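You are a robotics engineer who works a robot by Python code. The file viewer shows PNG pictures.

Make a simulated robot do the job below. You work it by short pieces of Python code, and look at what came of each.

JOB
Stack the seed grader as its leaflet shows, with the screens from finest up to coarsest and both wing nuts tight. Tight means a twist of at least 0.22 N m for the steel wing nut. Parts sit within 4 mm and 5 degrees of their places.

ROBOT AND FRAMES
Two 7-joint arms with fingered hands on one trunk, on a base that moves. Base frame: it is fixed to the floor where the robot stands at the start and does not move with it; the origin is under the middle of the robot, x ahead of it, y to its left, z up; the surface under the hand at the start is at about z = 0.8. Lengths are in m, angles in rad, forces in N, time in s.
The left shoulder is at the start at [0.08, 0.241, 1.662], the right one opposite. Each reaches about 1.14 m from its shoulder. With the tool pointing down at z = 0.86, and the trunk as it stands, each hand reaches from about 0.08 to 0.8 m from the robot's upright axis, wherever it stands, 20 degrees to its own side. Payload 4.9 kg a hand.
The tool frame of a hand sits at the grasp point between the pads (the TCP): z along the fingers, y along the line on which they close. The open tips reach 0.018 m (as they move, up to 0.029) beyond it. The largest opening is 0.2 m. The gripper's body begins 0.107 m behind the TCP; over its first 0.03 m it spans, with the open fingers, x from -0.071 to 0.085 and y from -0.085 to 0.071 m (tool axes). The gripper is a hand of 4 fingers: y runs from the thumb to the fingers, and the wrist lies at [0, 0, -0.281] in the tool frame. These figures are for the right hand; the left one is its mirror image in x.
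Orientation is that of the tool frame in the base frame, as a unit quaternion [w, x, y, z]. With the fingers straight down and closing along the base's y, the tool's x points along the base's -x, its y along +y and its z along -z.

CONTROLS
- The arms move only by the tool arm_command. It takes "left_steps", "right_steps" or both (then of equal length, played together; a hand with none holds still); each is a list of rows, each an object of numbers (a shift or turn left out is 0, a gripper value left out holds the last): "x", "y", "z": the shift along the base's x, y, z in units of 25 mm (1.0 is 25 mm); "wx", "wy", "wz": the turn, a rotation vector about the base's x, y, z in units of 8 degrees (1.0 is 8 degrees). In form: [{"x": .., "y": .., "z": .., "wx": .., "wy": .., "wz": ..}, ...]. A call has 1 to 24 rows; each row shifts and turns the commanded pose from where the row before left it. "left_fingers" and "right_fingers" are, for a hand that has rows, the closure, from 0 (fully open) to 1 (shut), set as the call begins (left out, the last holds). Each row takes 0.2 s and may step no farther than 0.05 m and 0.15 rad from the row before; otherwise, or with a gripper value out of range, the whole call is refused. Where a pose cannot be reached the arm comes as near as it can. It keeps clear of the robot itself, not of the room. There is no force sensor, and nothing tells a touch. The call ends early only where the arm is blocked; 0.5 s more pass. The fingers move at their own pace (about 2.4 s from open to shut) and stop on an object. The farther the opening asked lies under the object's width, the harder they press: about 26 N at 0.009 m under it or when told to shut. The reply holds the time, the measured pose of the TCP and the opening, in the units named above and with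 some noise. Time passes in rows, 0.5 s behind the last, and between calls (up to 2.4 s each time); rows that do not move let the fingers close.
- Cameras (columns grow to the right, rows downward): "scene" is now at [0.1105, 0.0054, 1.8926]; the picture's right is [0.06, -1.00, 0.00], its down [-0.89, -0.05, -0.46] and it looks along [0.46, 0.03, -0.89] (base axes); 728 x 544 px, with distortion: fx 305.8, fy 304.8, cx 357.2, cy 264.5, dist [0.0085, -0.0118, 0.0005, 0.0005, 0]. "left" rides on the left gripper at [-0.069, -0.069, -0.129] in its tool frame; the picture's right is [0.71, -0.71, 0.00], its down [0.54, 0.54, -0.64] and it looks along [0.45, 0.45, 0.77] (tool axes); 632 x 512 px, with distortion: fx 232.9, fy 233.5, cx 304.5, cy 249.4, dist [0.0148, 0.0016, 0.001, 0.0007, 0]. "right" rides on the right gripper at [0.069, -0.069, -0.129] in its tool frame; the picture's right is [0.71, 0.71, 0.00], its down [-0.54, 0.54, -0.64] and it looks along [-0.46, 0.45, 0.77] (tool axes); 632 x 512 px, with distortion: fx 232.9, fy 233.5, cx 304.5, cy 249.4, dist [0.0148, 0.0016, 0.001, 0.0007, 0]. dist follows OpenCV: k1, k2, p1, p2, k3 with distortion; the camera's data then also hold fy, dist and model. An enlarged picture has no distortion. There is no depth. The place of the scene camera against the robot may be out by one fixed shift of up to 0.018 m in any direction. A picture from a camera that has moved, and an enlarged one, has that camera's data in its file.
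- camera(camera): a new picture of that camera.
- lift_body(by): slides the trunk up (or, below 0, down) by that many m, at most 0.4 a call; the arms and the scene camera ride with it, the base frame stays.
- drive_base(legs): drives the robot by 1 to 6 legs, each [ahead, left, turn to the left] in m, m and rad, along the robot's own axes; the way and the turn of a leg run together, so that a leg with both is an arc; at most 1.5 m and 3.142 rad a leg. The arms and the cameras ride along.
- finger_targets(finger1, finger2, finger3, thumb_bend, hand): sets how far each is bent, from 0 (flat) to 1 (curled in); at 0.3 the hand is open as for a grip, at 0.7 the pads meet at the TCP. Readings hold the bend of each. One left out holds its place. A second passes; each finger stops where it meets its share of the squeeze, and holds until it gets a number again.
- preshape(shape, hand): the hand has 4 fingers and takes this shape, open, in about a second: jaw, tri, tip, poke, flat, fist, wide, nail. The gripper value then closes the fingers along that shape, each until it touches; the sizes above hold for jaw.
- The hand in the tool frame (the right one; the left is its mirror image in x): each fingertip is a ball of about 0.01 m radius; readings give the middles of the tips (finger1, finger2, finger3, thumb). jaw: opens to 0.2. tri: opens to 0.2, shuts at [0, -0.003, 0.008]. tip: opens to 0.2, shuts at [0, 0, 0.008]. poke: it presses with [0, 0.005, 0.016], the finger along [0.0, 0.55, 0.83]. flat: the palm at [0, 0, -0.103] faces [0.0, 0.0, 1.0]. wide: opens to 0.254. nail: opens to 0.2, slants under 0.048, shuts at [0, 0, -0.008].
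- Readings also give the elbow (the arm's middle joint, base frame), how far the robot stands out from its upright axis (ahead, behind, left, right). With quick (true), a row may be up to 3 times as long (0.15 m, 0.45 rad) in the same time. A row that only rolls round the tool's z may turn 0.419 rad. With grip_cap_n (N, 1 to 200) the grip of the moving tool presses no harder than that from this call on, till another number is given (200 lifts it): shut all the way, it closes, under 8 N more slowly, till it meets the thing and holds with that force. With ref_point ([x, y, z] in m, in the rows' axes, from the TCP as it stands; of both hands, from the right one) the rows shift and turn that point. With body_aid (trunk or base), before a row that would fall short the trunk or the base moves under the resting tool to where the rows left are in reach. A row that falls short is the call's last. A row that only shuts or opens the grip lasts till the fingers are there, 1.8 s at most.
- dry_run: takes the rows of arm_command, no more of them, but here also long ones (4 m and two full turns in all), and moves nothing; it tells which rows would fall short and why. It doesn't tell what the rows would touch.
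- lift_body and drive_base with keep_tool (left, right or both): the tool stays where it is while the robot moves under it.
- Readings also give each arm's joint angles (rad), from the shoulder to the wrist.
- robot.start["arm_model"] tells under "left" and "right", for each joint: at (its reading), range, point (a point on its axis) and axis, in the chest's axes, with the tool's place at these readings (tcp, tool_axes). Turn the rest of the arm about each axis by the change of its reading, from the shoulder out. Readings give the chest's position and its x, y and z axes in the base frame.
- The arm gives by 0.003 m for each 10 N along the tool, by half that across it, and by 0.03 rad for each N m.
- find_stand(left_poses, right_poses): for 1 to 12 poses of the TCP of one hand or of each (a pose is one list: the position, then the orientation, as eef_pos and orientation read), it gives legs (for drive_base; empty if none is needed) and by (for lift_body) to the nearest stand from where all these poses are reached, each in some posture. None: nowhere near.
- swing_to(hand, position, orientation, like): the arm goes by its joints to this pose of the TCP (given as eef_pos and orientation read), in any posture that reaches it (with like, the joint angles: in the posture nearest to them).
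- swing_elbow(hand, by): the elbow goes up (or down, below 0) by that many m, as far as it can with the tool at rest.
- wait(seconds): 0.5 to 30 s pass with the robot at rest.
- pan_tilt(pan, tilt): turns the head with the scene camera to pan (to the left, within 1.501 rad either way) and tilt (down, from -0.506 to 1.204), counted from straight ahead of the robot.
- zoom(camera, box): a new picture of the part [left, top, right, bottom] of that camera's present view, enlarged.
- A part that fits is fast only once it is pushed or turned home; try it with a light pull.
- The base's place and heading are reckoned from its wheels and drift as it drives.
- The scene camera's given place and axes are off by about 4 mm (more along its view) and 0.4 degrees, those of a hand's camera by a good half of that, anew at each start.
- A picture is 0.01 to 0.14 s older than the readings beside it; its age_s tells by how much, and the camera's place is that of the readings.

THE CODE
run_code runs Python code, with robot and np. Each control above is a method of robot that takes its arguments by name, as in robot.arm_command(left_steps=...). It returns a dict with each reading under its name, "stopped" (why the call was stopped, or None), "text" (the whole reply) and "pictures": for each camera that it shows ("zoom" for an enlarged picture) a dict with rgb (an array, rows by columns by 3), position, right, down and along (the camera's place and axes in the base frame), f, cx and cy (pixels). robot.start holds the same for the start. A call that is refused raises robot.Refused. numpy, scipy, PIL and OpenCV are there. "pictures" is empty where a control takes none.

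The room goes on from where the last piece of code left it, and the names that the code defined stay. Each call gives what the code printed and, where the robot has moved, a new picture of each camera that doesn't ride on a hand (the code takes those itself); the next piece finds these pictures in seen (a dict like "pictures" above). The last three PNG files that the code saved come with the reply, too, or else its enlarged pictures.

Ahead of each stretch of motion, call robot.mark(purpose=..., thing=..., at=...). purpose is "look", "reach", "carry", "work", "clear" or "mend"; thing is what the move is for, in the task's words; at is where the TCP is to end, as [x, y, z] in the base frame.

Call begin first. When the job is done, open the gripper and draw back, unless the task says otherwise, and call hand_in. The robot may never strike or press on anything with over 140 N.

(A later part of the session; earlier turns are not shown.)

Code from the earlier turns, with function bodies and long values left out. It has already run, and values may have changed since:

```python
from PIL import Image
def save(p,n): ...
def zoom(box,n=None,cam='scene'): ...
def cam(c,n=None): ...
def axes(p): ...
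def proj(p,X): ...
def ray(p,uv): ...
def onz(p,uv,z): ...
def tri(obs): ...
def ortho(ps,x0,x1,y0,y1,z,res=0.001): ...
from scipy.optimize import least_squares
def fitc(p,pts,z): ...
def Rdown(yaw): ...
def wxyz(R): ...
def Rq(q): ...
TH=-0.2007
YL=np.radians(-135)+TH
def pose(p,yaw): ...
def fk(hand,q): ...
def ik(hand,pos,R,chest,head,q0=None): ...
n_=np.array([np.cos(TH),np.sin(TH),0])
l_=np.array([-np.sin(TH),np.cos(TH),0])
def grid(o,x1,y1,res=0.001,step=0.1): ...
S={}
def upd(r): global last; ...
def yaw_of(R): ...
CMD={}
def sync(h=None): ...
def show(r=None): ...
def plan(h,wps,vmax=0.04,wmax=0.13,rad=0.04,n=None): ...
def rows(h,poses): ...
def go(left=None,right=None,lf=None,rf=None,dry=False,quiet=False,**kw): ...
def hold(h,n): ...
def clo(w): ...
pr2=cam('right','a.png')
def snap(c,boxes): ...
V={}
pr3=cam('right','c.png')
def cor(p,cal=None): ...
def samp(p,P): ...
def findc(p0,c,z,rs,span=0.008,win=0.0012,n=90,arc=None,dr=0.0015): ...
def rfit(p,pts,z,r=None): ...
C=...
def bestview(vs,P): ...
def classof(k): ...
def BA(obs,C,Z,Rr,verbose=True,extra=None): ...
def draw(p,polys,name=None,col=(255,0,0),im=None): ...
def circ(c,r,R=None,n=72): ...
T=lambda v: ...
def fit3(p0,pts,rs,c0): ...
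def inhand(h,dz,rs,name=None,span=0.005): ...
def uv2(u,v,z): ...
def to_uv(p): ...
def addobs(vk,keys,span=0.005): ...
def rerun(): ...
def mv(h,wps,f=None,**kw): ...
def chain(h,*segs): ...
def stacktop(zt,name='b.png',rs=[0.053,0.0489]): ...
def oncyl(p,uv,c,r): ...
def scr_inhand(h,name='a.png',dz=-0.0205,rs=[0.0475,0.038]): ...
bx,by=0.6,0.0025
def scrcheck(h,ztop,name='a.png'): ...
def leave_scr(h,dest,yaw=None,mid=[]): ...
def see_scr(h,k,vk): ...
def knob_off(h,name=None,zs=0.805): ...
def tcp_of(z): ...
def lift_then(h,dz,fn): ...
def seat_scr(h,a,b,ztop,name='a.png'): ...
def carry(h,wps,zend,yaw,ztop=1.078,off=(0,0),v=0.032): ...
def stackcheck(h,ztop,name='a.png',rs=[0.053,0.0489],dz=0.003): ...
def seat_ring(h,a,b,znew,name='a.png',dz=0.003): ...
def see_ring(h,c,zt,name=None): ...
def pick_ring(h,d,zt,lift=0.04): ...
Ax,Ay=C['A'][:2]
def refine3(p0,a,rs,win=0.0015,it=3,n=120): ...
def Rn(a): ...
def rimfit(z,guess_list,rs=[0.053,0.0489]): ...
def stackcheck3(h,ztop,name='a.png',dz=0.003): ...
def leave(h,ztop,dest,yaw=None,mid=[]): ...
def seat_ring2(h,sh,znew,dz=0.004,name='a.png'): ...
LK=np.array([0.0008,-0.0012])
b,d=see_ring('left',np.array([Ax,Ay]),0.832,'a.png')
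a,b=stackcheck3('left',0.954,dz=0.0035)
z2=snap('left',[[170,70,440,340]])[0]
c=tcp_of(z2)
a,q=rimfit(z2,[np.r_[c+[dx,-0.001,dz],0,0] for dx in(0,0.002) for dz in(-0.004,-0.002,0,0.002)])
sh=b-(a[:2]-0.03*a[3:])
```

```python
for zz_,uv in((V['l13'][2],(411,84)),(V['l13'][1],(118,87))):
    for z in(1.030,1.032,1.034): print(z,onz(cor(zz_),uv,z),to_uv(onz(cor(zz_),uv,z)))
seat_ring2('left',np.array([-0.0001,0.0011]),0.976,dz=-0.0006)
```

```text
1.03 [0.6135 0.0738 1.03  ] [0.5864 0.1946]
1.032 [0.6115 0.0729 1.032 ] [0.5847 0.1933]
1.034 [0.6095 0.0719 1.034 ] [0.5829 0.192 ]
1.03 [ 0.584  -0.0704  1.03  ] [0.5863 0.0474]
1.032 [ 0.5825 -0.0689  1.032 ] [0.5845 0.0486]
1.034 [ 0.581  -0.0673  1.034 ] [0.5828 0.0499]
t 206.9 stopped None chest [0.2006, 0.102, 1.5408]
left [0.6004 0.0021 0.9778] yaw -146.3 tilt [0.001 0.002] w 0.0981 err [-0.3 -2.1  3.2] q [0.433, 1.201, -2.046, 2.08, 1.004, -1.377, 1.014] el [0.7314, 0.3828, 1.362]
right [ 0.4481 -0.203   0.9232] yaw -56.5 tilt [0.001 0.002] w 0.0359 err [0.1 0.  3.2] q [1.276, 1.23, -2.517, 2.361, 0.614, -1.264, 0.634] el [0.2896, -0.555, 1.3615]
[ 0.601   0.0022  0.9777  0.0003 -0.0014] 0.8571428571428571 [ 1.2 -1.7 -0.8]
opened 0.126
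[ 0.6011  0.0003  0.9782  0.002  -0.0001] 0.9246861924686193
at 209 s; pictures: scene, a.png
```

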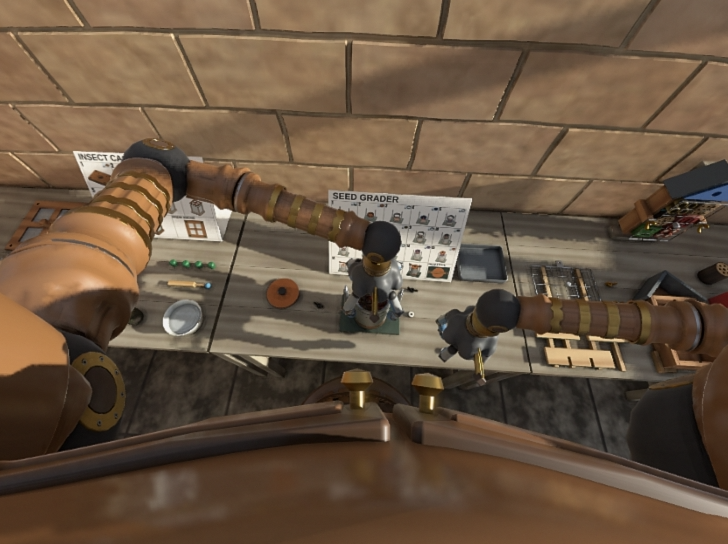

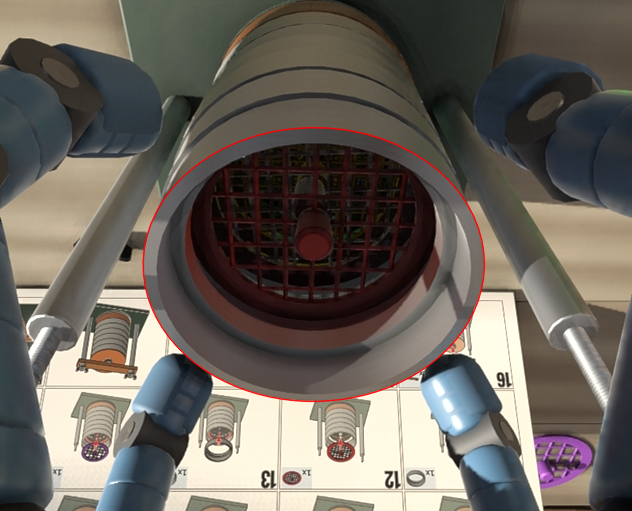

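```python
c=C['purple']; up,vp=to_uv(np.array(c[:2])); print(up,vp)
robot.mark(purpose='reach',thing='purple screen (coarsest)',at=[c[0],c[1],0.825])
go(left=leave('left',0.976,uv2(up-0.025,vp+0.03,0.925),YL,mid=[(uv2(0.69,0.39,1.015),None)]))
V['l14']=snap('left',[[185,115,365,260]]); z=V['l14'][0]
f=findc(z,c,0.805,[0.0475,0.0377],span=0.005,dr=0.0); a=rfit(z,f[3][0],0.805,0.0476); print(a,np.round((a[0][:2]-c[:2])*1000,1),tcp_of(z)); dpur=a[0][:2]-tcp_of(z)[:2]
save(z,'a.png'); stacktop(0.976); p=cam('left','c.png')
```

```text
0.9504166488412954 0.3565291113607342
t 213.4 stopped None chest [0.2008, 0.1024, 1.5407]
left [0.9835 0.1944 0.9268] yaw -146.4 tilt [-0.002  0.001] w 0.126 err [-0.4  0.1  1.8] q [0.611, 1.304, -2.0, 1.246, 1.431, -1.089, -0.052] el [0.7281, 0.4619, 1.4057]
right [ 0.4482 -0.2025  0.9234] yaw -56.5 tilt [0.001 0.002] w 0.0359 err [0.2 0.5 3.4] q [1.279, 1.232, -2.519, 2.365, 0.611, -1.264, 0.634] el [0.2882, -0.5523, 1.3623]
(array([1.0029, 0.1584, 0.0477]), np.float64(0.9550561797752809)) [ 0.5 -1.5] [0.9827 0.1932 0.9281]
stack top [0.6023 0.0021 0.053 ] off mm [ 2.3 -0.4] 0.88
at 213 s; pictures: scene, a.png, b.png, c.png
```

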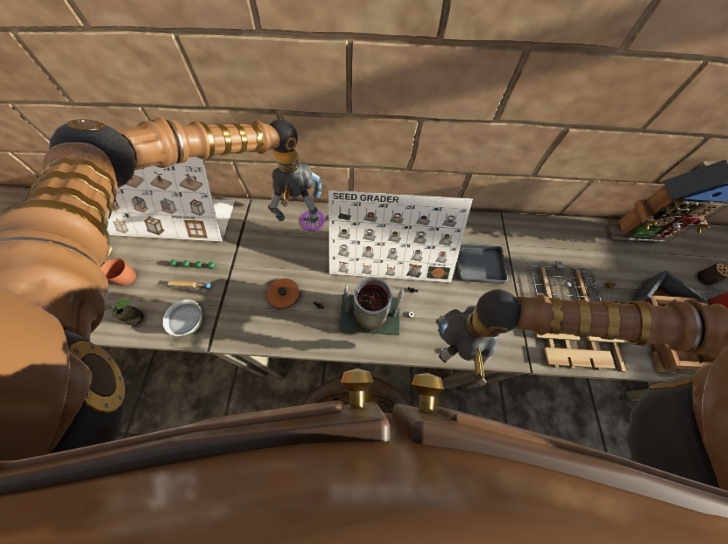

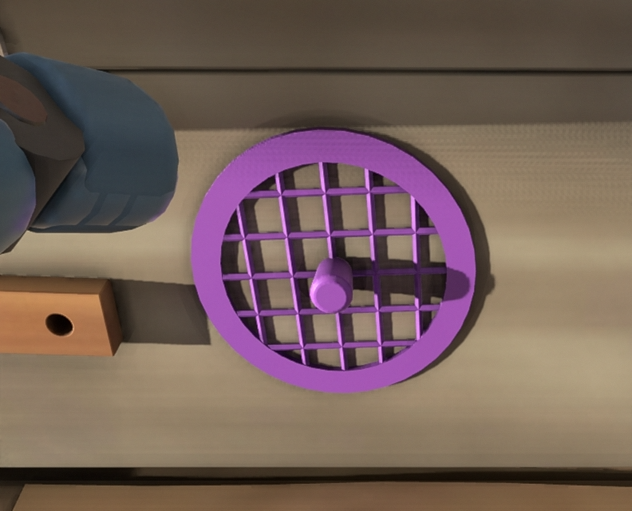

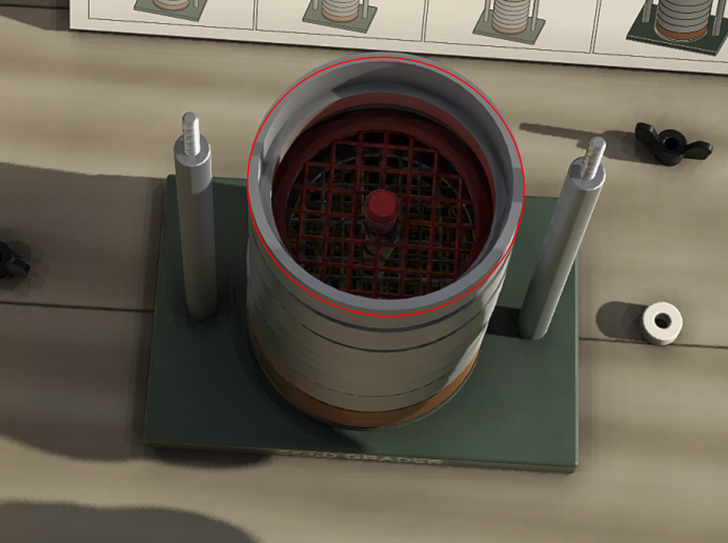

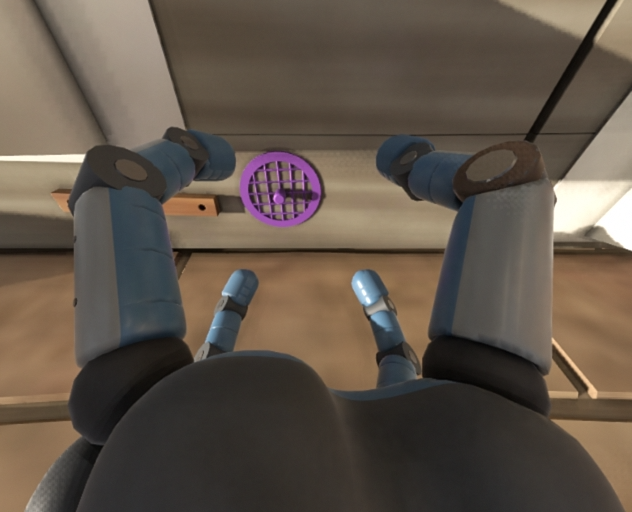

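```python
V['l14']+=snap('left',[[150,175,240,245],[35,170,125,240]]); save(V['l14'][1],'b.png'); save(V['l14'][2],'c.png')
t=CMD['left'][0][:2]+dpur-LK; t=np.r_[t,0]; print(t)
P=chain('left',([(t+0.018*l_-0.015*n_+[0,0,0.885],None)],dict(n=5)),([(t+[0,0,0.86],None),(t+[0,0,0.824],None)],dict(vmax=0.014)))
go(left=P,lf=clo(0.034))
d=knob_off('left','a.png')
```

```text
[1.0033 0.1607 0.    ]
t 216.3 stopped None chest [0.2021, 0.1013, 1.5427]
left [1.0022 0.1603 0.8238] yaw -146.4 tilt [0.001 0.004] w 0.0335 err [-1.1 -0.4 -0.2] q [0.403, 1.129, -1.969, 0.836, 1.466, -0.99, -0.225] el [0.7202, 0.3669, 1.3363]
right [ 0.4483 -0.2029  0.9232] yaw -56.5 tilt [0.001 0.002] w 0.0359 err [0.3 0.1 3.2] q [1.278, 1.23, -2.52, 2.361, 0.609, -1.26, 0.634] el [0.2883, -0.5551, 1.3608]
screen [1.0019 0.1598] minus TCP mm [ 0.7 -2.2] TCP [1.0011 0.162  0.8248] 0.7
at 216 s; pictures: scene, b.png, c.png, a.png
```

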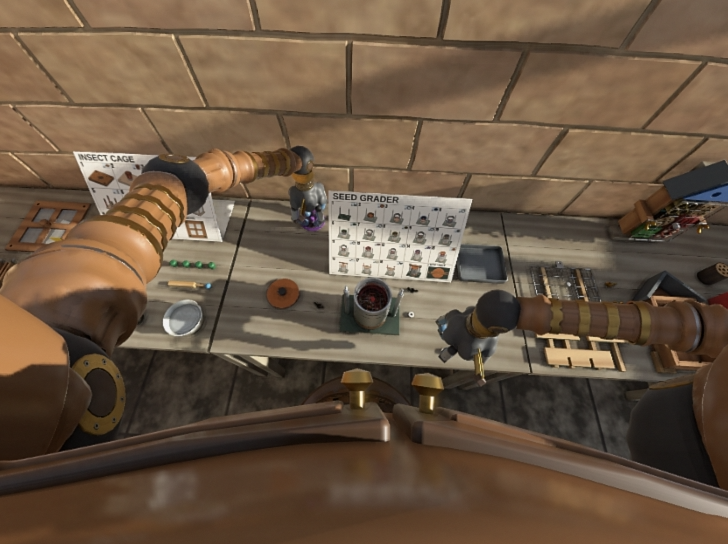

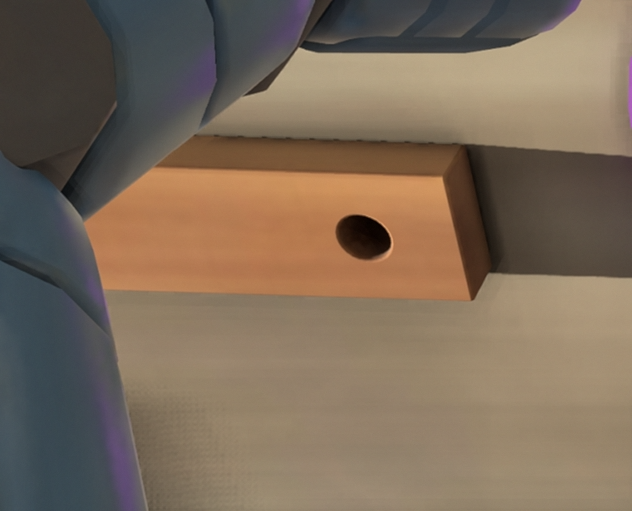

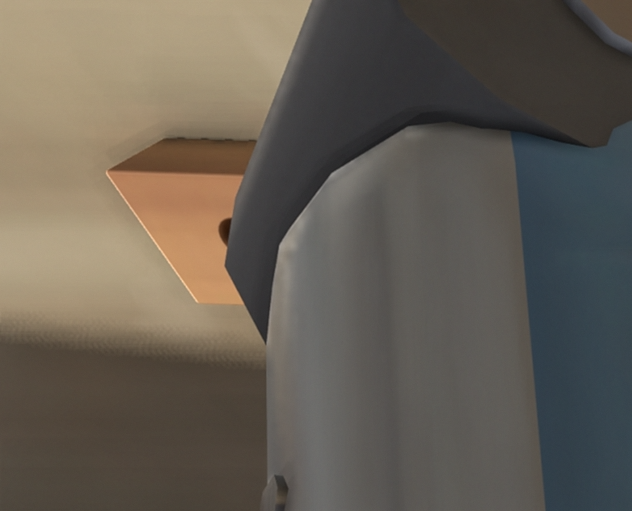

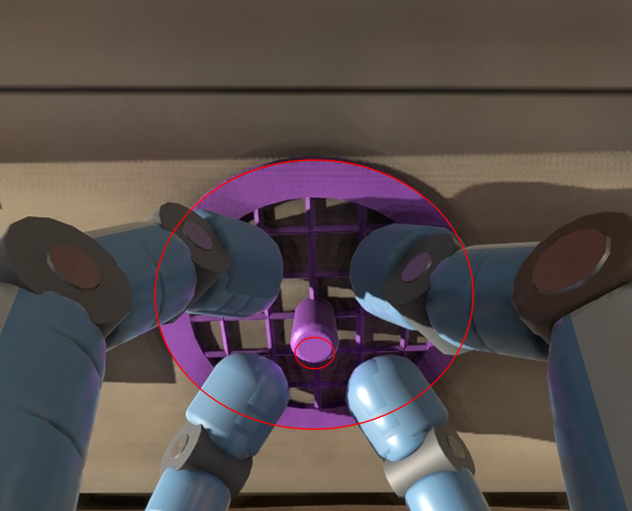

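```python
robot.mark(purpose='carry',thing='purple screen',at=[bx,by,0.982])
t=CMD['left'][0]+[0,-0.0008,0]
go(left=[(t,CMD['left'][1])]*4,lf=1.0,grip_cap_n=20,quiet=True); print(S['left']['tips'])
P=lift_then('left',0.025,lambda:carry('left',[(uv2(up-0.02,vp+0.018,0.89),None),(uv2(0.70,0.37,1.035),None)],1.02,YL,ztop=1.072,off=(0.0025,0.0006),v=0.034))
go(left=P)
bx0=bx; bx=bx0+0.0015; a,b=scrcheck('left',0.9765); bx=bx0
```

```text
[[-0.014  -0.0004  0.0073]
 [ 0.0006  0.0129  0.0076]
 [ 0.0135  0.0005  0.0064]
 [-0.0002 -0.0143  0.0072]]
t 224.1 stopped None chest [0.2009, 0.1025, 1.5433]
left [0.6019 0.0025 1.0194] yaw -146.3 tilt [0.001 0.004] w 0.0105 err [-0.6 -0.6 -0.6] q [0.412, 1.295, -2.016, 2.143, 1.087, -1.374, 1.061] el [0.7442, 0.3776, 1.4025]
right [ 0.4485 -0.2031  0.923 ] yaw -56.5 tilt [0.001 0.002] w 0.0359 err [ 0.5 -0.1  3. ] q [1.276, 1.229, -2.519, 2.358, 0.611, -1.262, 0.632] el [0.2892, -0.5535, 1.3627]
held [ 0.6012  0.0021  1.0004 -0.0088 -0.0082] 0.6 [0.6019 0.0021] below [0.6015 0.0007] 0.88 shift mm [ 0.2 -1.4] [-0.4 -1.4] by TCP [-0.4  0. ]
at 224 s; pictures: scene, a.png
```

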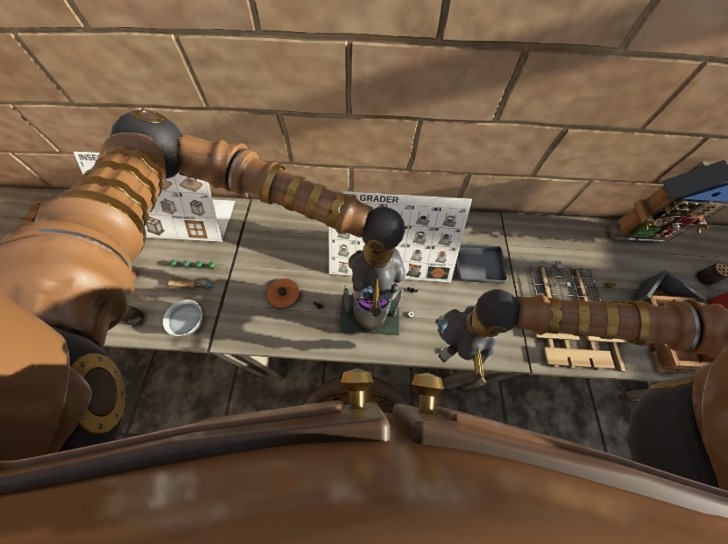

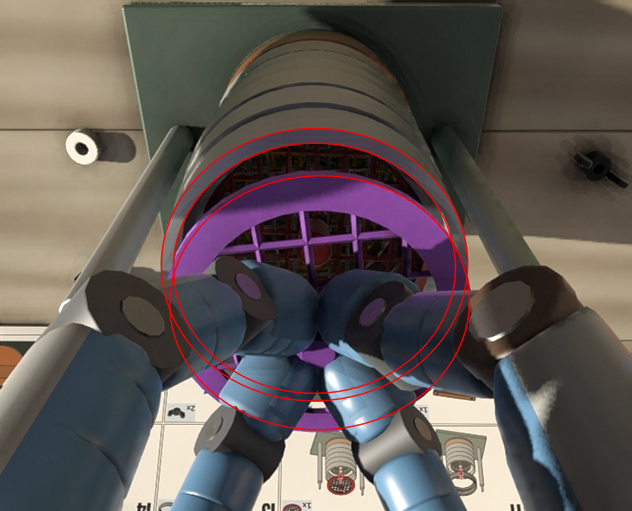

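```python
seat_scr('left',np.array([0,0.]),np.array([-0.0006,-0.0012]),0.976)
```

```text
t 225.4 stopped None chest [0.2007, 0.1027, 1.5433]
left [0.6023 0.0036 0.9813] yaw -146.3 tilt [0.001 0.004] w 0.0105 err [0.4 1.7 0.3] q [0.41, 1.244, -2.066, 2.084, 1.028, -1.339, 1.04] el [0.7372, 0.3758, 1.3803]
right [ 0.4484 -0.203   0.9231] yaw -56.5 tilt [0.001 0.002] w 0.0359 err [0.4 0.  3.1] q [1.276, 1.229, -2.519, 2.36, 0.611, -1.262, 0.632] el [0.2892, -0.5535, 1.3627]
TCP by camera [0.5996 0.0028 0.9833]
at 225 s; pictures: scene, a.png
```

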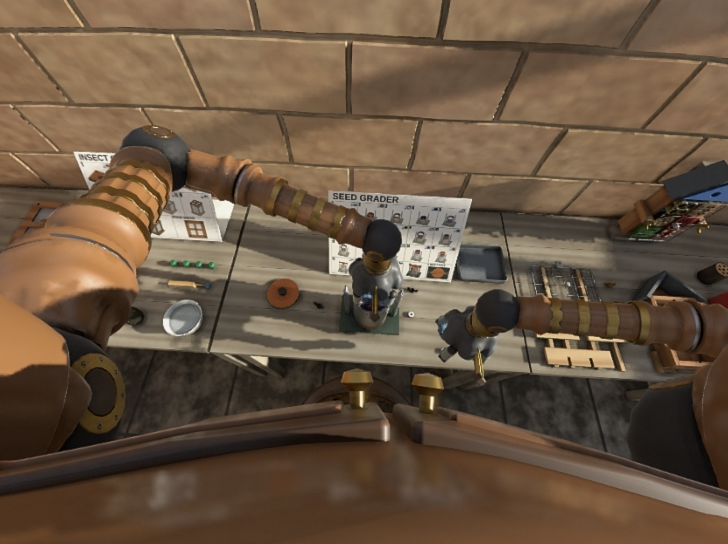

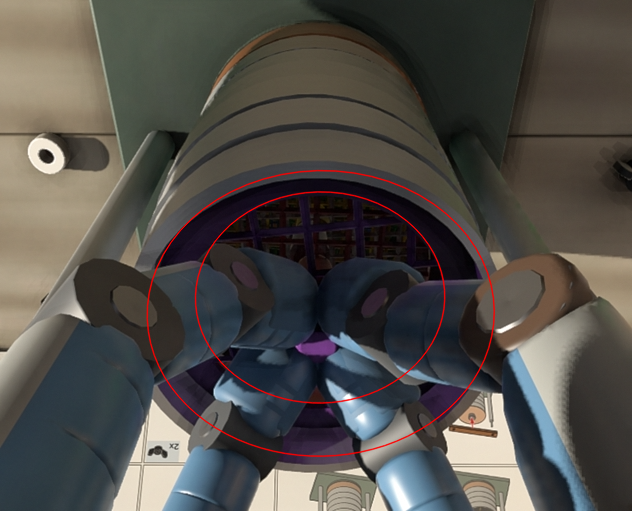

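```python
c=C['lid']
robot.mark(purpose='clear',thing='purple screen; on to the lid',at=[c[0],c[1],0.915])
P=hold('left',3)+leave_scr('left',(c[0],c[1]+0.0005,0.915),YL,mid=[(uv2(0.625,0.385,1.01),None)])
go(left=P,lf=clo(0.04))
V['l15']=snap('left',[[205,85,405,247]]); z=V['l15'][0]
f=findc(z,c,0.8127,[0.053],span=0.005,dr=0.0,arc=(np.pi+TH-1.7,np.pi+TH+1.7)); a=rfit(z,f[3][0],0.8127,0.053); print(a,np.round((a[0][:2]-c[:2])*1000,1),tcp_of(z)); dl=a[0][:2]-tcp_of(z)[:2]; lc=a[0][:2]
draw(z,[circ([lc[0],lc[1],0.8127],0.053),circ([lc[0],lc[1],0.8127],0.012),circ([lc[0],lc[1],0.8327],0.012)],'a.png')
z=snap('scene',[[320,265,420,340]])[0]; draw(z,[circ([bx+0.002,by,0.976],0.053),circ([bx+0.002,by,0.962],0.0377)],'b.png');
```

```text
t 230.9 stopped None chest [0.2007, 0.1029, 1.543]
left [0.712  0.2806 0.9142] yaw -146.3 tilt [0.001 0.004] w 0.0397 err [-1.   0.5 -0.8] q [1.011, 1.379, -2.335, 2.044, 0.97, -1.03, 0.499] el [0.6439, 0.6199, 1.4274]
right [ 0.4484 -0.2026  0.9228] yaw -56.5 tilt [0.001 0.002] w 0.0359 err [0.4 0.4 2.8] q [1.276, 1.23, -2.517, 2.358, 0.613, -1.26, 0.632] el [0.2905, -0.5517, 1.3649]
(array([0.7114, 0.2786, 0.0526]), np.float64(0.9883720930232558)) [-1.6 -1.1] [0.7105 0.2814 0.9135]
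at 231 s; pictures: scene, a.png, b.png
```

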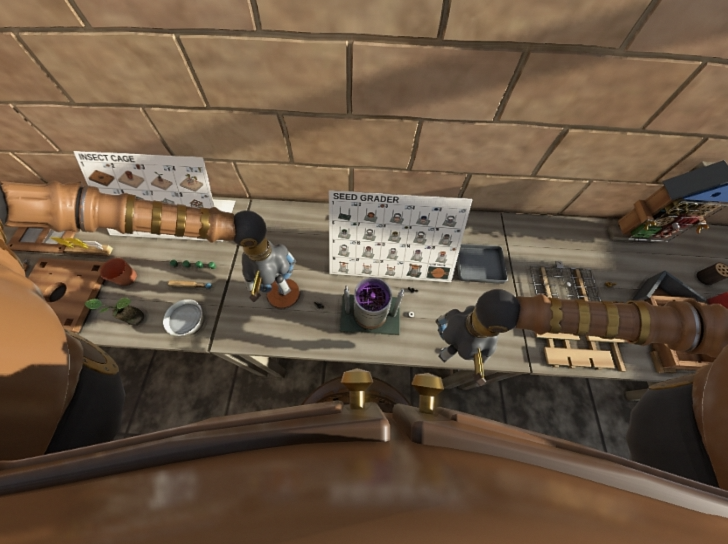

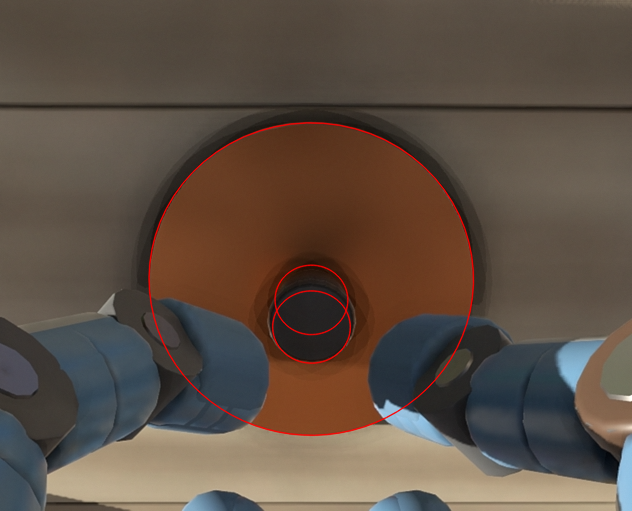

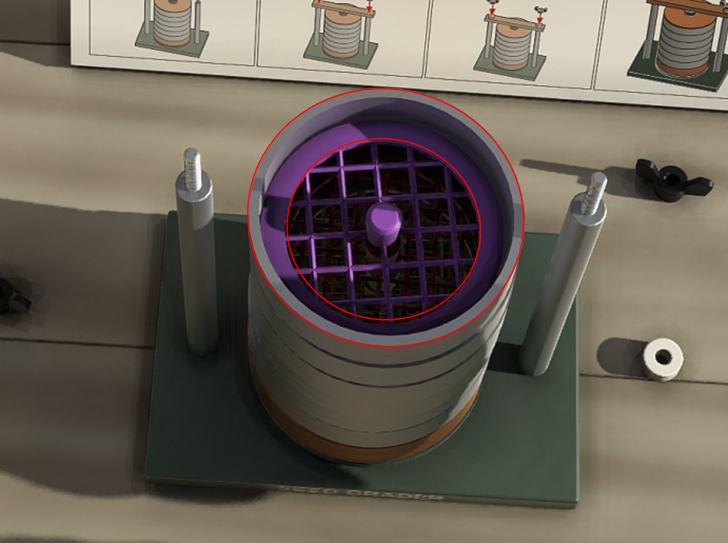

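```python
robot.mark(purpose='reach',thing='lid',at=[c[0],c[1],0.832])
t=CMD['left'][0][:2]+dl-LK
mv('left',[((t[0],t[1],0.865),None),((t[0],t[1],0.8325),None)],f=clo(0.048),vmax=0.016)
def lid_off(name='a.png',dz=None):
    z=snap('left',[[180,90,430,300]])[0]; c=tcp_of(z); zz=0.812 if dz is None else c[2]+dz
    f=findc(z,c,zz,[0.053],span=0.006,dr=0.0,arc=(np.pi+TH-1.25,np.pi+TH+1.25)); a,q=rfit(z,f[3][0],zz,0.053)
    print('lid',a[:2],'minus TCP',np.round((a[:2]-c[:2])*1000,1),'TCP',c,round(q,2),'free r',rfit(z,f[3][0],zz)[0][2].round(4))
    draw(z,[circ([a[0],a[1],zz],0.053),circ([a[0],a[1],zz+0.018],0.012)],name); return a[:2],z
lid_off();
```

```text
t 232.7 stopped None chest [0.2022, 0.1022, 1.5406]
left [0.7131 0.2788 0.8329] yaw -146.4 tilt [-0.001  0.002] w 0.0478 err [-0.1  0.3  0.4] q [1.007, 1.227, -2.374, 1.874, 0.89, -0.997, 0.44] el [0.6272, 0.5999, 1.3615]
right [ 0.4485 -0.2028  0.9227] yaw -56.5 tilt [0.001 0.002] w 0.0359 err [0.5 0.2 2.7] q [1.278, 1.232, -2.515, 2.361, 0.616, -1.262, 0.632] el [0.2894, -0.5537, 1.3628]
lid [0.712  0.2789] minus TCP [0.7 0.6] TCP [0.7112 0.2782 0.8344] 0.9 free r 0.0523
at 233 s; pictures: scene, a.png
```

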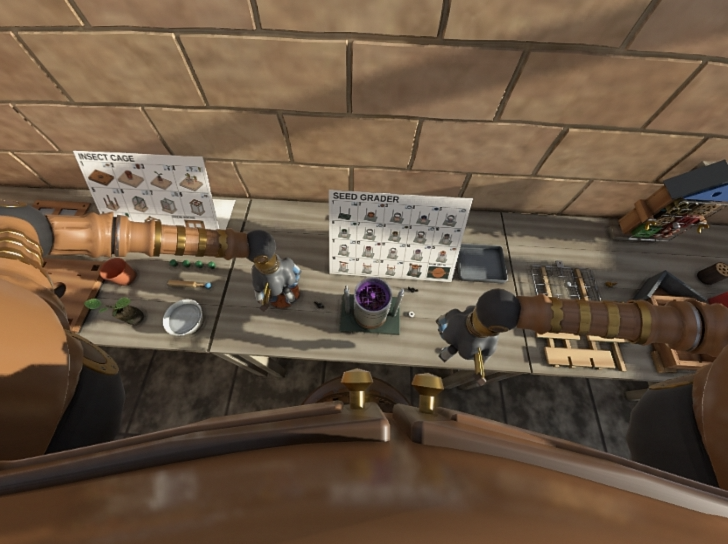

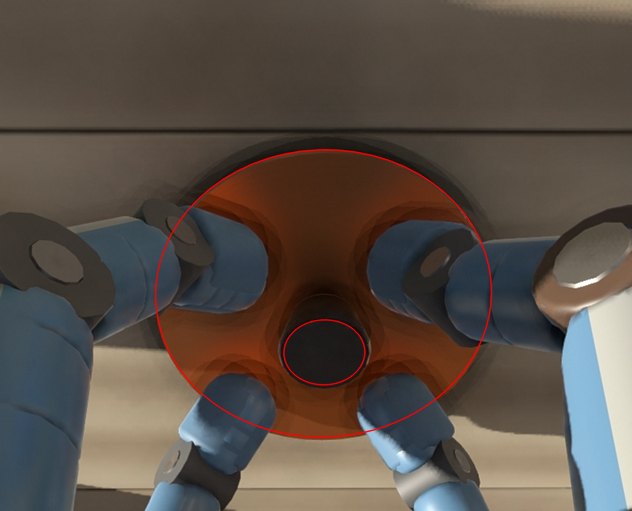

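```python
robot.mark(purpose='carry',thing='lid',at=[bx,by,0.998])
t=CMD['left'][0]+[0,0.0015,-0.0015]
go(left=[(t,CMD['left'][1])]*4,lf=clo(0.008),grip_cap_n=200,quiet=True); print(S['left']['w'],S['left']['tips'])
mv('left',[((t[0],t[1],0.865),None)],vmax=0.014)
lid_off(dz=-0.019);
```

```text
0.0244 [[-0.0199 -0.0002  0.0064]
 [-0.0019  0.0206  0.0068]
 [ 0.0203 -0.0004  0.0064]
 [-0.0005 -0.0195  0.0069]]
t 235.3 stopped None chest [0.2023, 0.1023, 1.5406]
left [0.7112 0.2809 0.8642] yaw -146.4 tilt [0.001 0.004] w 0.0245 err [-2.   0.9 -0.8] q [1.026, 1.271, -2.347, 1.948, 0.913, -1.033, 0.452] el [0.6292, 0.6096, 1.3807]
right [ 0.4485 -0.2027  0.9227] yaw -56.5 tilt [0.001 0.002] w 0.0359 err [0.5 0.3 2.7] q [1.278, 1.232, -2.515, 2.363, 0.614, -1.262, 0.632] el [0.2894, -0.5537, 1.3628]
lid [0.711  0.2772] minus TCP [ 0.8 -2.3] TCP [0.7102 0.2795 0.8668] 0.83 free r 0.0525
at 235 s; pictures: scene, a.png
```

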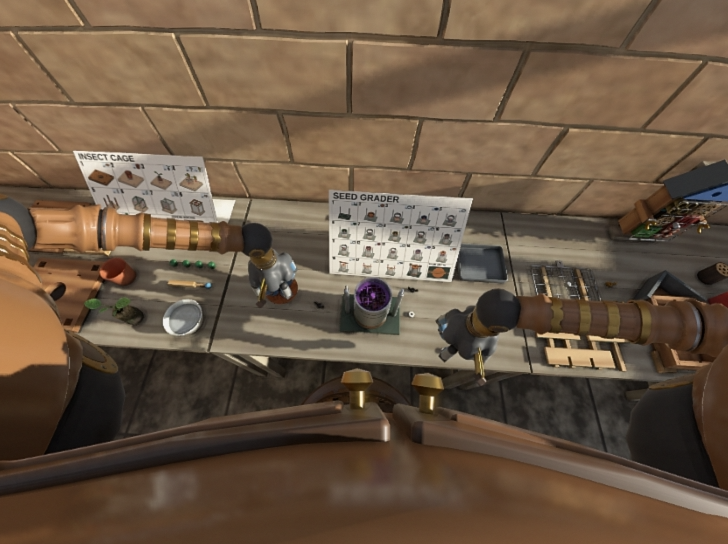

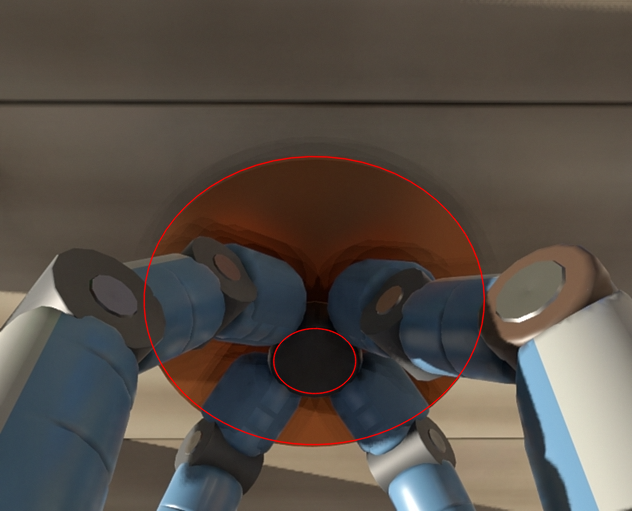

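```python
go(left=carry('left',[(uv2(0.62,0.38,1.0),None)],1.036,YL,off=(0.0025,0.0012),v=0.03))
def lidcheck(ztop):
    z2=snap('left',[[180,80,430,290]])[0]; c=tcp_of(z2); p=cor(z2); zz=c[2]-0.0195
    f=findc(z2,c,zz,[0.053],span=0.004,dr=0.0,arc=(np.pi+TH-1.25,np.pi+TH+1.25)); a,q=rfit(z2,f[3][0],zz,0.053)
    rs=[0.053,0.0489]; f2=findc(z2,[bx+0.0015,by],ztop,rs,span=0.003,dr=0.0,arc=(np.pi+TH-0.9,np.pi+TH+0.9))
    ds=[onz(p,e,ztop)[:,:2] for e in f2[3]]
    g=lambda b:np.concatenate([(np.linalg.norm(d-b,axis=1)-r)*1000 for d,r in zip(ds,rs)])
    b=least_squares(g,f2[0],loss='cauchy',f_scale=0.15,x_scale=0.001).x
    print('lid',a[:2],q,np.round((a[:2]-c[:2])*1000,1),'ring',b,np.mean(abs(g(b))<0.3),'shift',np.round((b-a[:2])*1000,1),c)
    draw(z2,[circ([a[0],a[1],zz],0.053),circ([b[0],b[1],ztop],0.053)],'a.png'); return b-a[:2]
sh=lidcheck(0.9775)
```

```text
t 240.1 stopped None chest [0.2008, 0.1002, 1.5452]
left [0.6019 0.0026 1.0382] yaw -146.3 tilt [0.001 0.004] w 0.0247 err [-0.6 -1.1  2.2] q [0.45, 1.244, -1.951, 2.168, 1.082, -1.464, 1.026] el [0.7388, 0.3925, 1.3847]
right [ 0.4476 -0.2043  0.9229] yaw -56.5 tilt [0.001 0.002] w 0.0359 err [-0.4 -1.3  2.9] q [1.276, 1.229, -2.519, 2.358, 0.611, -1.262, 0.632] el [0.2881, -0.5513, 1.3631]
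lid [0.6019 0.0025] 0.8571428571428571 [ 0.8 -2.3] ring [0.6007 0.0017] 0.9473684210526315 shift [-1.3 -0.8] [0.6011 0.0048 1.0388]
at 240 s; pictures: scene, a.png
```

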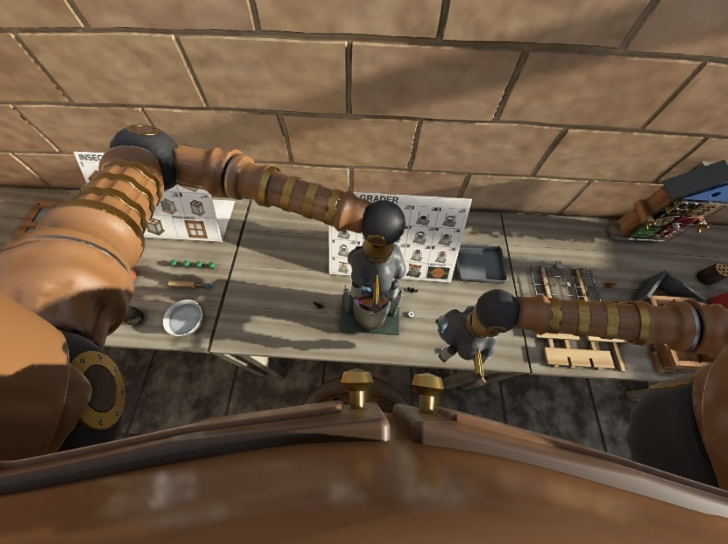

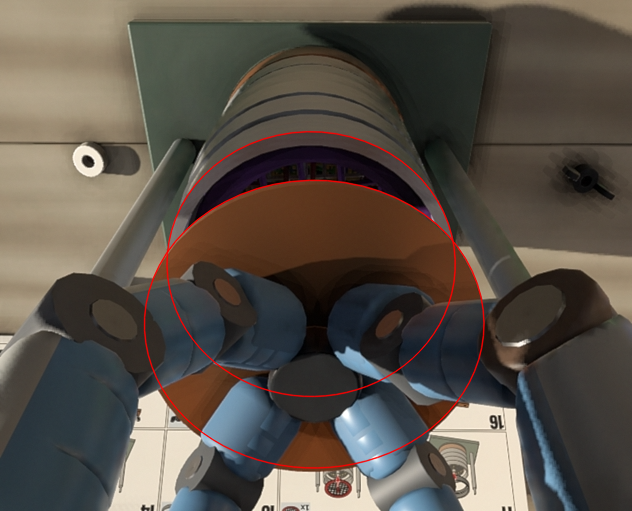

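```python
t=CMD['left'][0]+[-0.0015,-0.0007,0]
mv('left',[((t[0],t[1],1.015),None),((t[0],t[1],0.997),None)],vmax=0.010)
lid_off(dz=-0.0195);
```

```text
t 241.5 stopped None chest [0.2015, 0.1003, 1.5411]
left [0.6011 0.0022 0.9974] yaw -146.3 tilt [0.001 0.004] w 0.0248 err [ 0.1 -0.8  0.4] q [0.442, 1.204, -2.011, 2.112, 1.025, -1.419, 1.016] el [0.7315, 0.3841, 1.364]
right [ 0.4476 -0.2043  0.9229] yaw -56.5 tilt [0.001 0.002] w 0.0359 err [-0.4 -1.3  2.9] q [1.276, 1.23, -2.517, 2.361, 0.613, -1.264, 0.634] el [0.2883, -0.5515, 1.3617]
lid [ 0.5991 -0.0002] minus TCP [ 1.8 -2.3] TCP [0.5973 0.0022 0.9989] 0.59 free r 0.0543
at 242 s; pictures: scene, a.png
```

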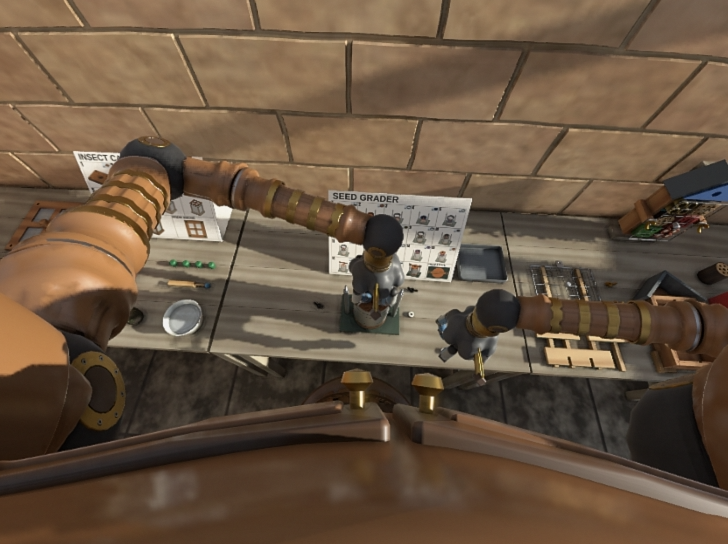

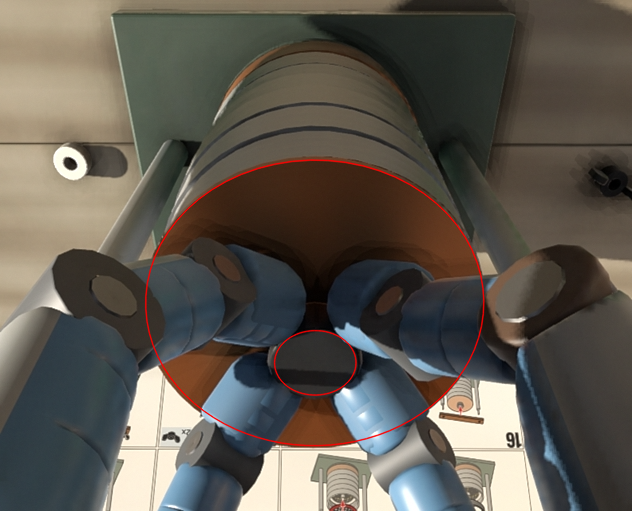

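```python
pb=cor(V['l14'][1]); pc=cor(V['l14'][2])
B0=onz(pb,(466,145),0.8015); B1=onz(pb,(490,270),0.8015)
for z in(0.811,0.812,0.8135,0.815): print(z,np.round((onz(pb,(444,177),z)-B0)*1000,1),np.round((onz(pb,(472,299),z)-B1)*1000,1))
zb=0.8135
cs=[onz(pb,(444,177),zb),onz(pb,(472,299),zb),onz(pc,(198,301),zb),onz(pc,(107,173),zb)]
for k in cs: print(to_uv(k))
cb=np.mean(cs,0); ax=(cs[0]+cs[1]-cs[2]-cs[3])/2; print('centre',cb,to_uv(cb),'len',np.linalg.norm(ax),'dir deg',np.degrees(np.arctan2(ax[1],ax[0])),'v dir',np.degrees(TH)+90)
print('hole',to_uv(onz(pb,(364,237),zb)),np.linalg.norm(onz(pb,(336,231),zb)-onz(pb,(392,243),zb)))
YB=YL-np.pi/2+(np.arctan2(ax[1],ax[0])-(TH+np.pi/2)); print(np.degrees(YB))
for hz in(1.542,1.49,1.46):
    ch=np.array(last['chest position']); ch[2]=hz
    for z in(0.82,1.10):
        q,e,er,el=ik('left',(cb[0],cb[1],z),Rdown(YB),ch,-0.198,q0=[0.2,1.1,-1.95,0.8,1.45,-1.0,-1.6]); print(hz,z,np.round(q,2),round(e,4),round(er,3),np.round(el,3),to_uv(el))
```

```text
0.811 [ 0.8 -1.4  9.5] [ 0.  -0.6  9.5]
0.812 [ 0.3 -0.9 10.5] [-0.5 -0.1 10.5]
0.8135 [-0.3 -0.1 12. ] [-1.3  0.7 12. ]
0.815 [-1.   0.7 13.5] [-2.1  1.5 13.5]
[0.954  0.2778]
[0.9775 0.2769]
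[0.971  0.0971]
[0.948  0.0978]
centre [ 0.9806 -0.0083  0.8135] [0.9626 0.1874] len 0.1800316185467682 dir deg 76.51234178750775 v dir 78.50073705172437
hole [0.9652 0.2616] 0.009106856788041004
-238.48765821249228
1.542 0.82 [-0.06  1.08 -1.89  0.38  1.67 -1.   -1.9 ] 0.0 0.0 [0.685 0.183 1.32 ] [0.635  0.3161]
1.542 1.1 [ 0.29  1.51 -1.89  1.21  1.64 -1.26 -1.48] 0.0 0.0 [0.768 0.325 1.506] [0.6877 0.4716]
1.49 0.82 [ 0.1   1.17 -1.92  0.72  1.55 -1.05 -1.7 ] 0.0 0.0 [0.722 0.243 1.306] [0.6592 0.3821]
1.49 1.1 [ 0.31  1.59 -1.87  1.25  1.69 -1.29 -1.47] 0.0 0.0 [0.769 0.332 1.488] [0.6877 0.4787]
1.46 0.82 [ 0.15  1.22 -1.92  0.83  1.54 -1.08 -1.65] 0.0 0.0 [0.734 0.262 1.295] [0.6667 0.4034]
1.46 1.1 [ 0.32  1.63 -1.86  1.27  1.72 -1.32 -1.47] 0.0 0.0 [0.769 0.335 1.478] [0.6867 0.4814]
at 242 s; pictures: none, as the robot has not moved
```

```python
p=cam('right'); p['cam']='right'; pr_=cor(p)
def zoom_at(h,X,half,name=None):
    p=cam(h); p['cam']=h; uv=proj(cor(p),np.array(X,float)); H,W=p['rgb'].shape[:2]
    hw=half; hh=half*H/W
    x0=int(np.clip(uv[0]-hw,0,W-2*hw)); y0=int(np.clip(uv[1]-hh,0,H-2*hh))
    z=snap(h,[[x0,y0,int(x0+2*hw),int(y0+2*hh)]])[0]
    if name: save(z,name)
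    return z
def big(z,X,half=90,k=4,gam=1.0):
    uv=proj(cor(z),np.array(X,float)); x0,y0=int(uv[0]-half),int(uv[1]-half)
    im=Image.fromarray((255*(z['rgb']/255.)**gam).astype(np.uint8)).crop((x0,y0,x0+2*half,y0+2*half)).resize((2*half*k,2*half*k),Image.BICUBIC)
    return im,(x0,y0,k)
zsp2=zoom_at('right',[0.448,-0.203,0.805],53,'a.png')
zsp1=zoom_at('left',[0.579,-0.129,0.805],53,'b.png')
znL=zoom_at('left',[0.65,0.165,0.805],53); Image.fromarray((255*(znL['rgb']/255.)**0.5).astype(np.uint8)).save('c.png')
```

```text
at 242 s; pictures: a.png, b.png, c.png
```

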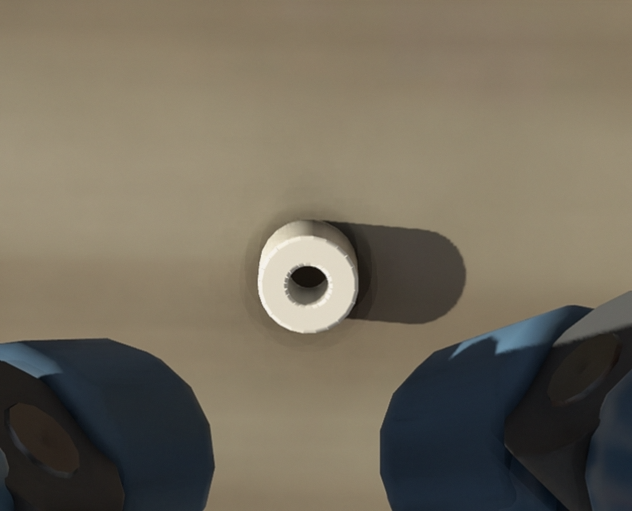

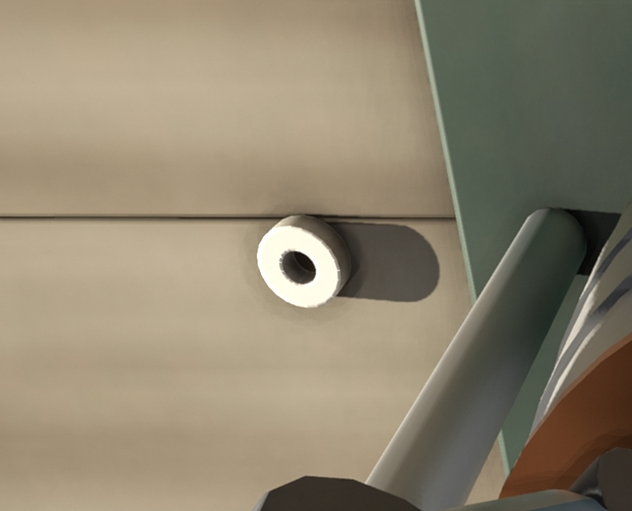

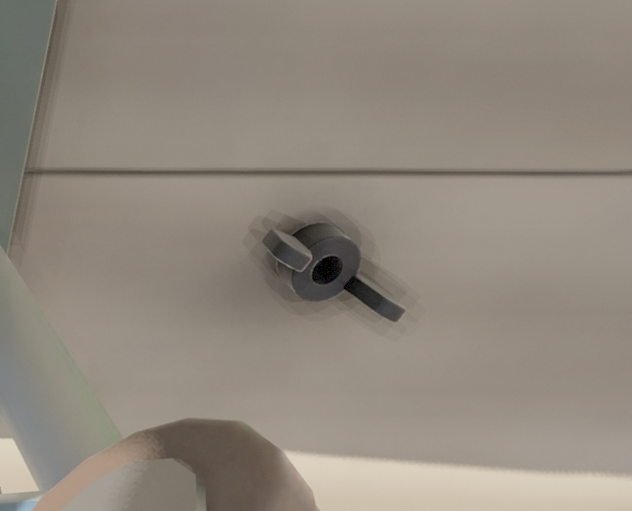

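```python
p=cor(zsp2); ZT=0.801
for h in(0.008,0.01,0.012):
    c,r,_=fitc(p,[(258,285),(358,285),(308,236),(308,333)],ZT+h); e=onz(p,(308,219),ZT); print(h,c,r,np.linalg.norm(e[:2]-c),fitc(p,[(286,285),(329,285),(308,265),(308,306)],ZT+h)[1])
p=cor(znL)
for h in(0.008,0.01,0.012):
    c,r,_=fitc(p,[(360,262),(318,301),(292,285),(335,236)],ZT+h); e=onz(p,(322,222),ZT); print('hub',h,c,r,np.linalg.norm(e[:2]-c),onz(p,(327,269),ZT+h))
for h in(0.014,0.016,0.018,0.02):
    A=onz(p,(266,238),ZT+h); B=onz(p,(402,315),ZT+h); print('wing',h,(A+B)/2,np.linalg.norm(A-B),np.degrees(np.arctan2(*(B-A)[1::-1])))
zn=snap('scene',[[300,290,340,320],[392,275,432,305]])
ims=[Image.fromarray((255*(z['rgb']/255.)**0.5).astype(np.uint8)) for z in zn]; ims[0].save('a.png'); ims[1].save('b.png')
zr=zoom_at('right',[0.66,-0.15,0.805],53); Image.fromarray((255*(zr['rgb']/255.)**0.5).astype(np.uint8)).save('c.png')
```

```text
0.008 [ 0.4504 -0.205 ] 0.00895680289569896 0.009010904791613832 0.0038211409317948355
0.01 [ 0.4496 -0.2048] 0.008882448926759004 0.008179679454690982 0.003789420127221939
0.012 [ 0.4488 -0.2047] 0.008808094957831948 0.007348515070247027 0.0037576993226608874
hub 0.008 [0.6501 0.1641] 0.007557437669562393 0.007950270636479354 [0.6502 0.1644 0.809 ]
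hub 0.01 [0.6492 0.1632] 0.007510418131182295 0.007235627388872546 [0.6492 0.1635 0.811 ]
hub 0.012 [0.6482 0.1623] 0.007463398592769151 0.006702399709750134 [0.6483 0.1626 0.813 ]
wing 0.014 [0.6497 0.1638 0.815 ] 0.04107832051803713 53.083410866334795
wing 0.016 [0.6487 0.1629 0.817 ] 0.04081788565416099 53.0834108663348
wing 0.018 [0.6477 0.162  0.819 ] 0.04055745079028494 53.083410866334724
wing 0.02 [0.6468 0.1611 0.821 ] 0.040297015926408795 53.083410866334745
at 242 s; pictures: a.png, b.png, c.png
```

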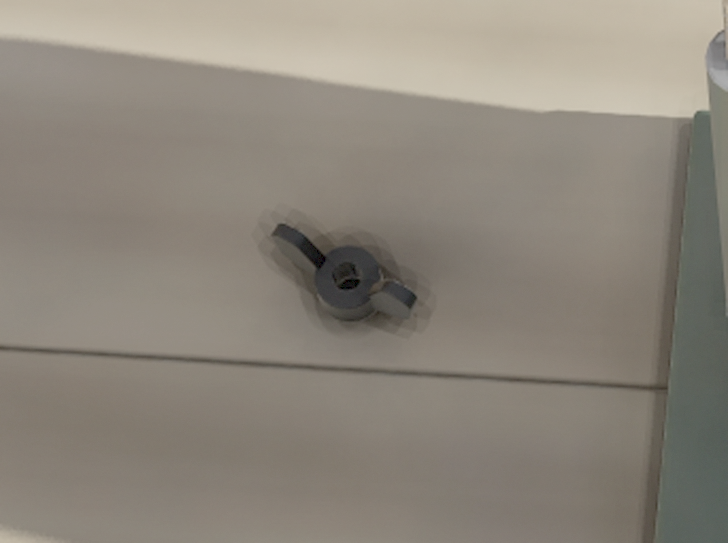

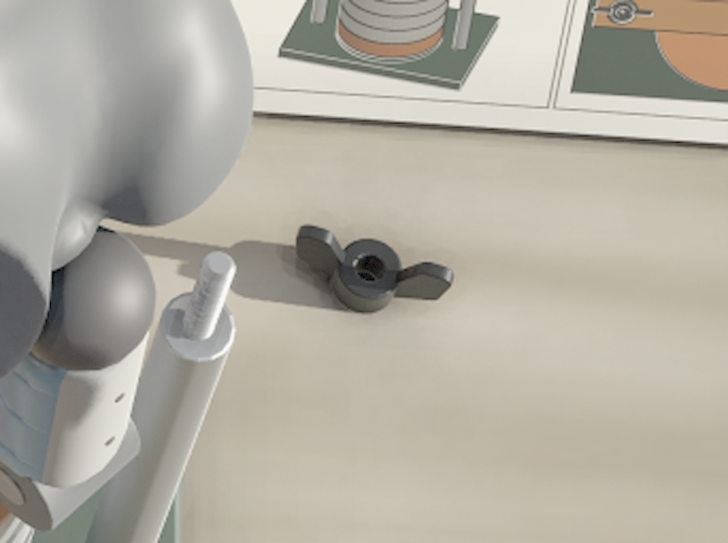

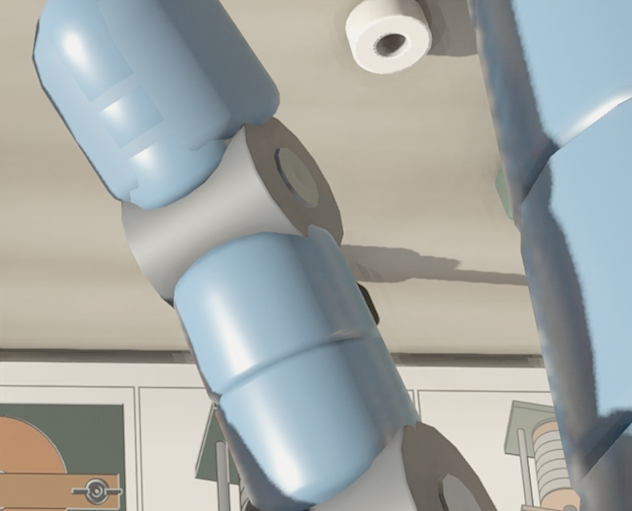

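```python
p1=cor(V['r2'][3]); A=onz(p1,(400,172),0.803); print('strut foot',to_uv(A))
def onv(p,uv,v):
    d=ray(p,uv)[0]; o=p['position']; return o+d*(v-o@l_)/(d@l_)
for uv in[(440,270),(470,355)]:
    X=onv(p1,uv,to_uv(A)[1]); print(to_uv(X),X[2])
Image.fromarray(V['r2'][1]['rgb']).save('a.png')
pr2['cam']='right'; Image.fromarray(pr2['rgb'][190:390,270:450]).resize((720,800),Image.BICUBIC).save('b.png')
pr3['cam']='right'; Image.fromarray(pr3['rgb'][230:400,270:450]).resize((720,680),Image.BICUBIC).save('c.png')
```

```text
strut foot [0.9033 0.1872]
[0.8847 0.1872] 0.8621903059234978
[0.8729 0.1872] 0.9071463383724809
at 242 s; pictures: a.png, b.png, c.png
```

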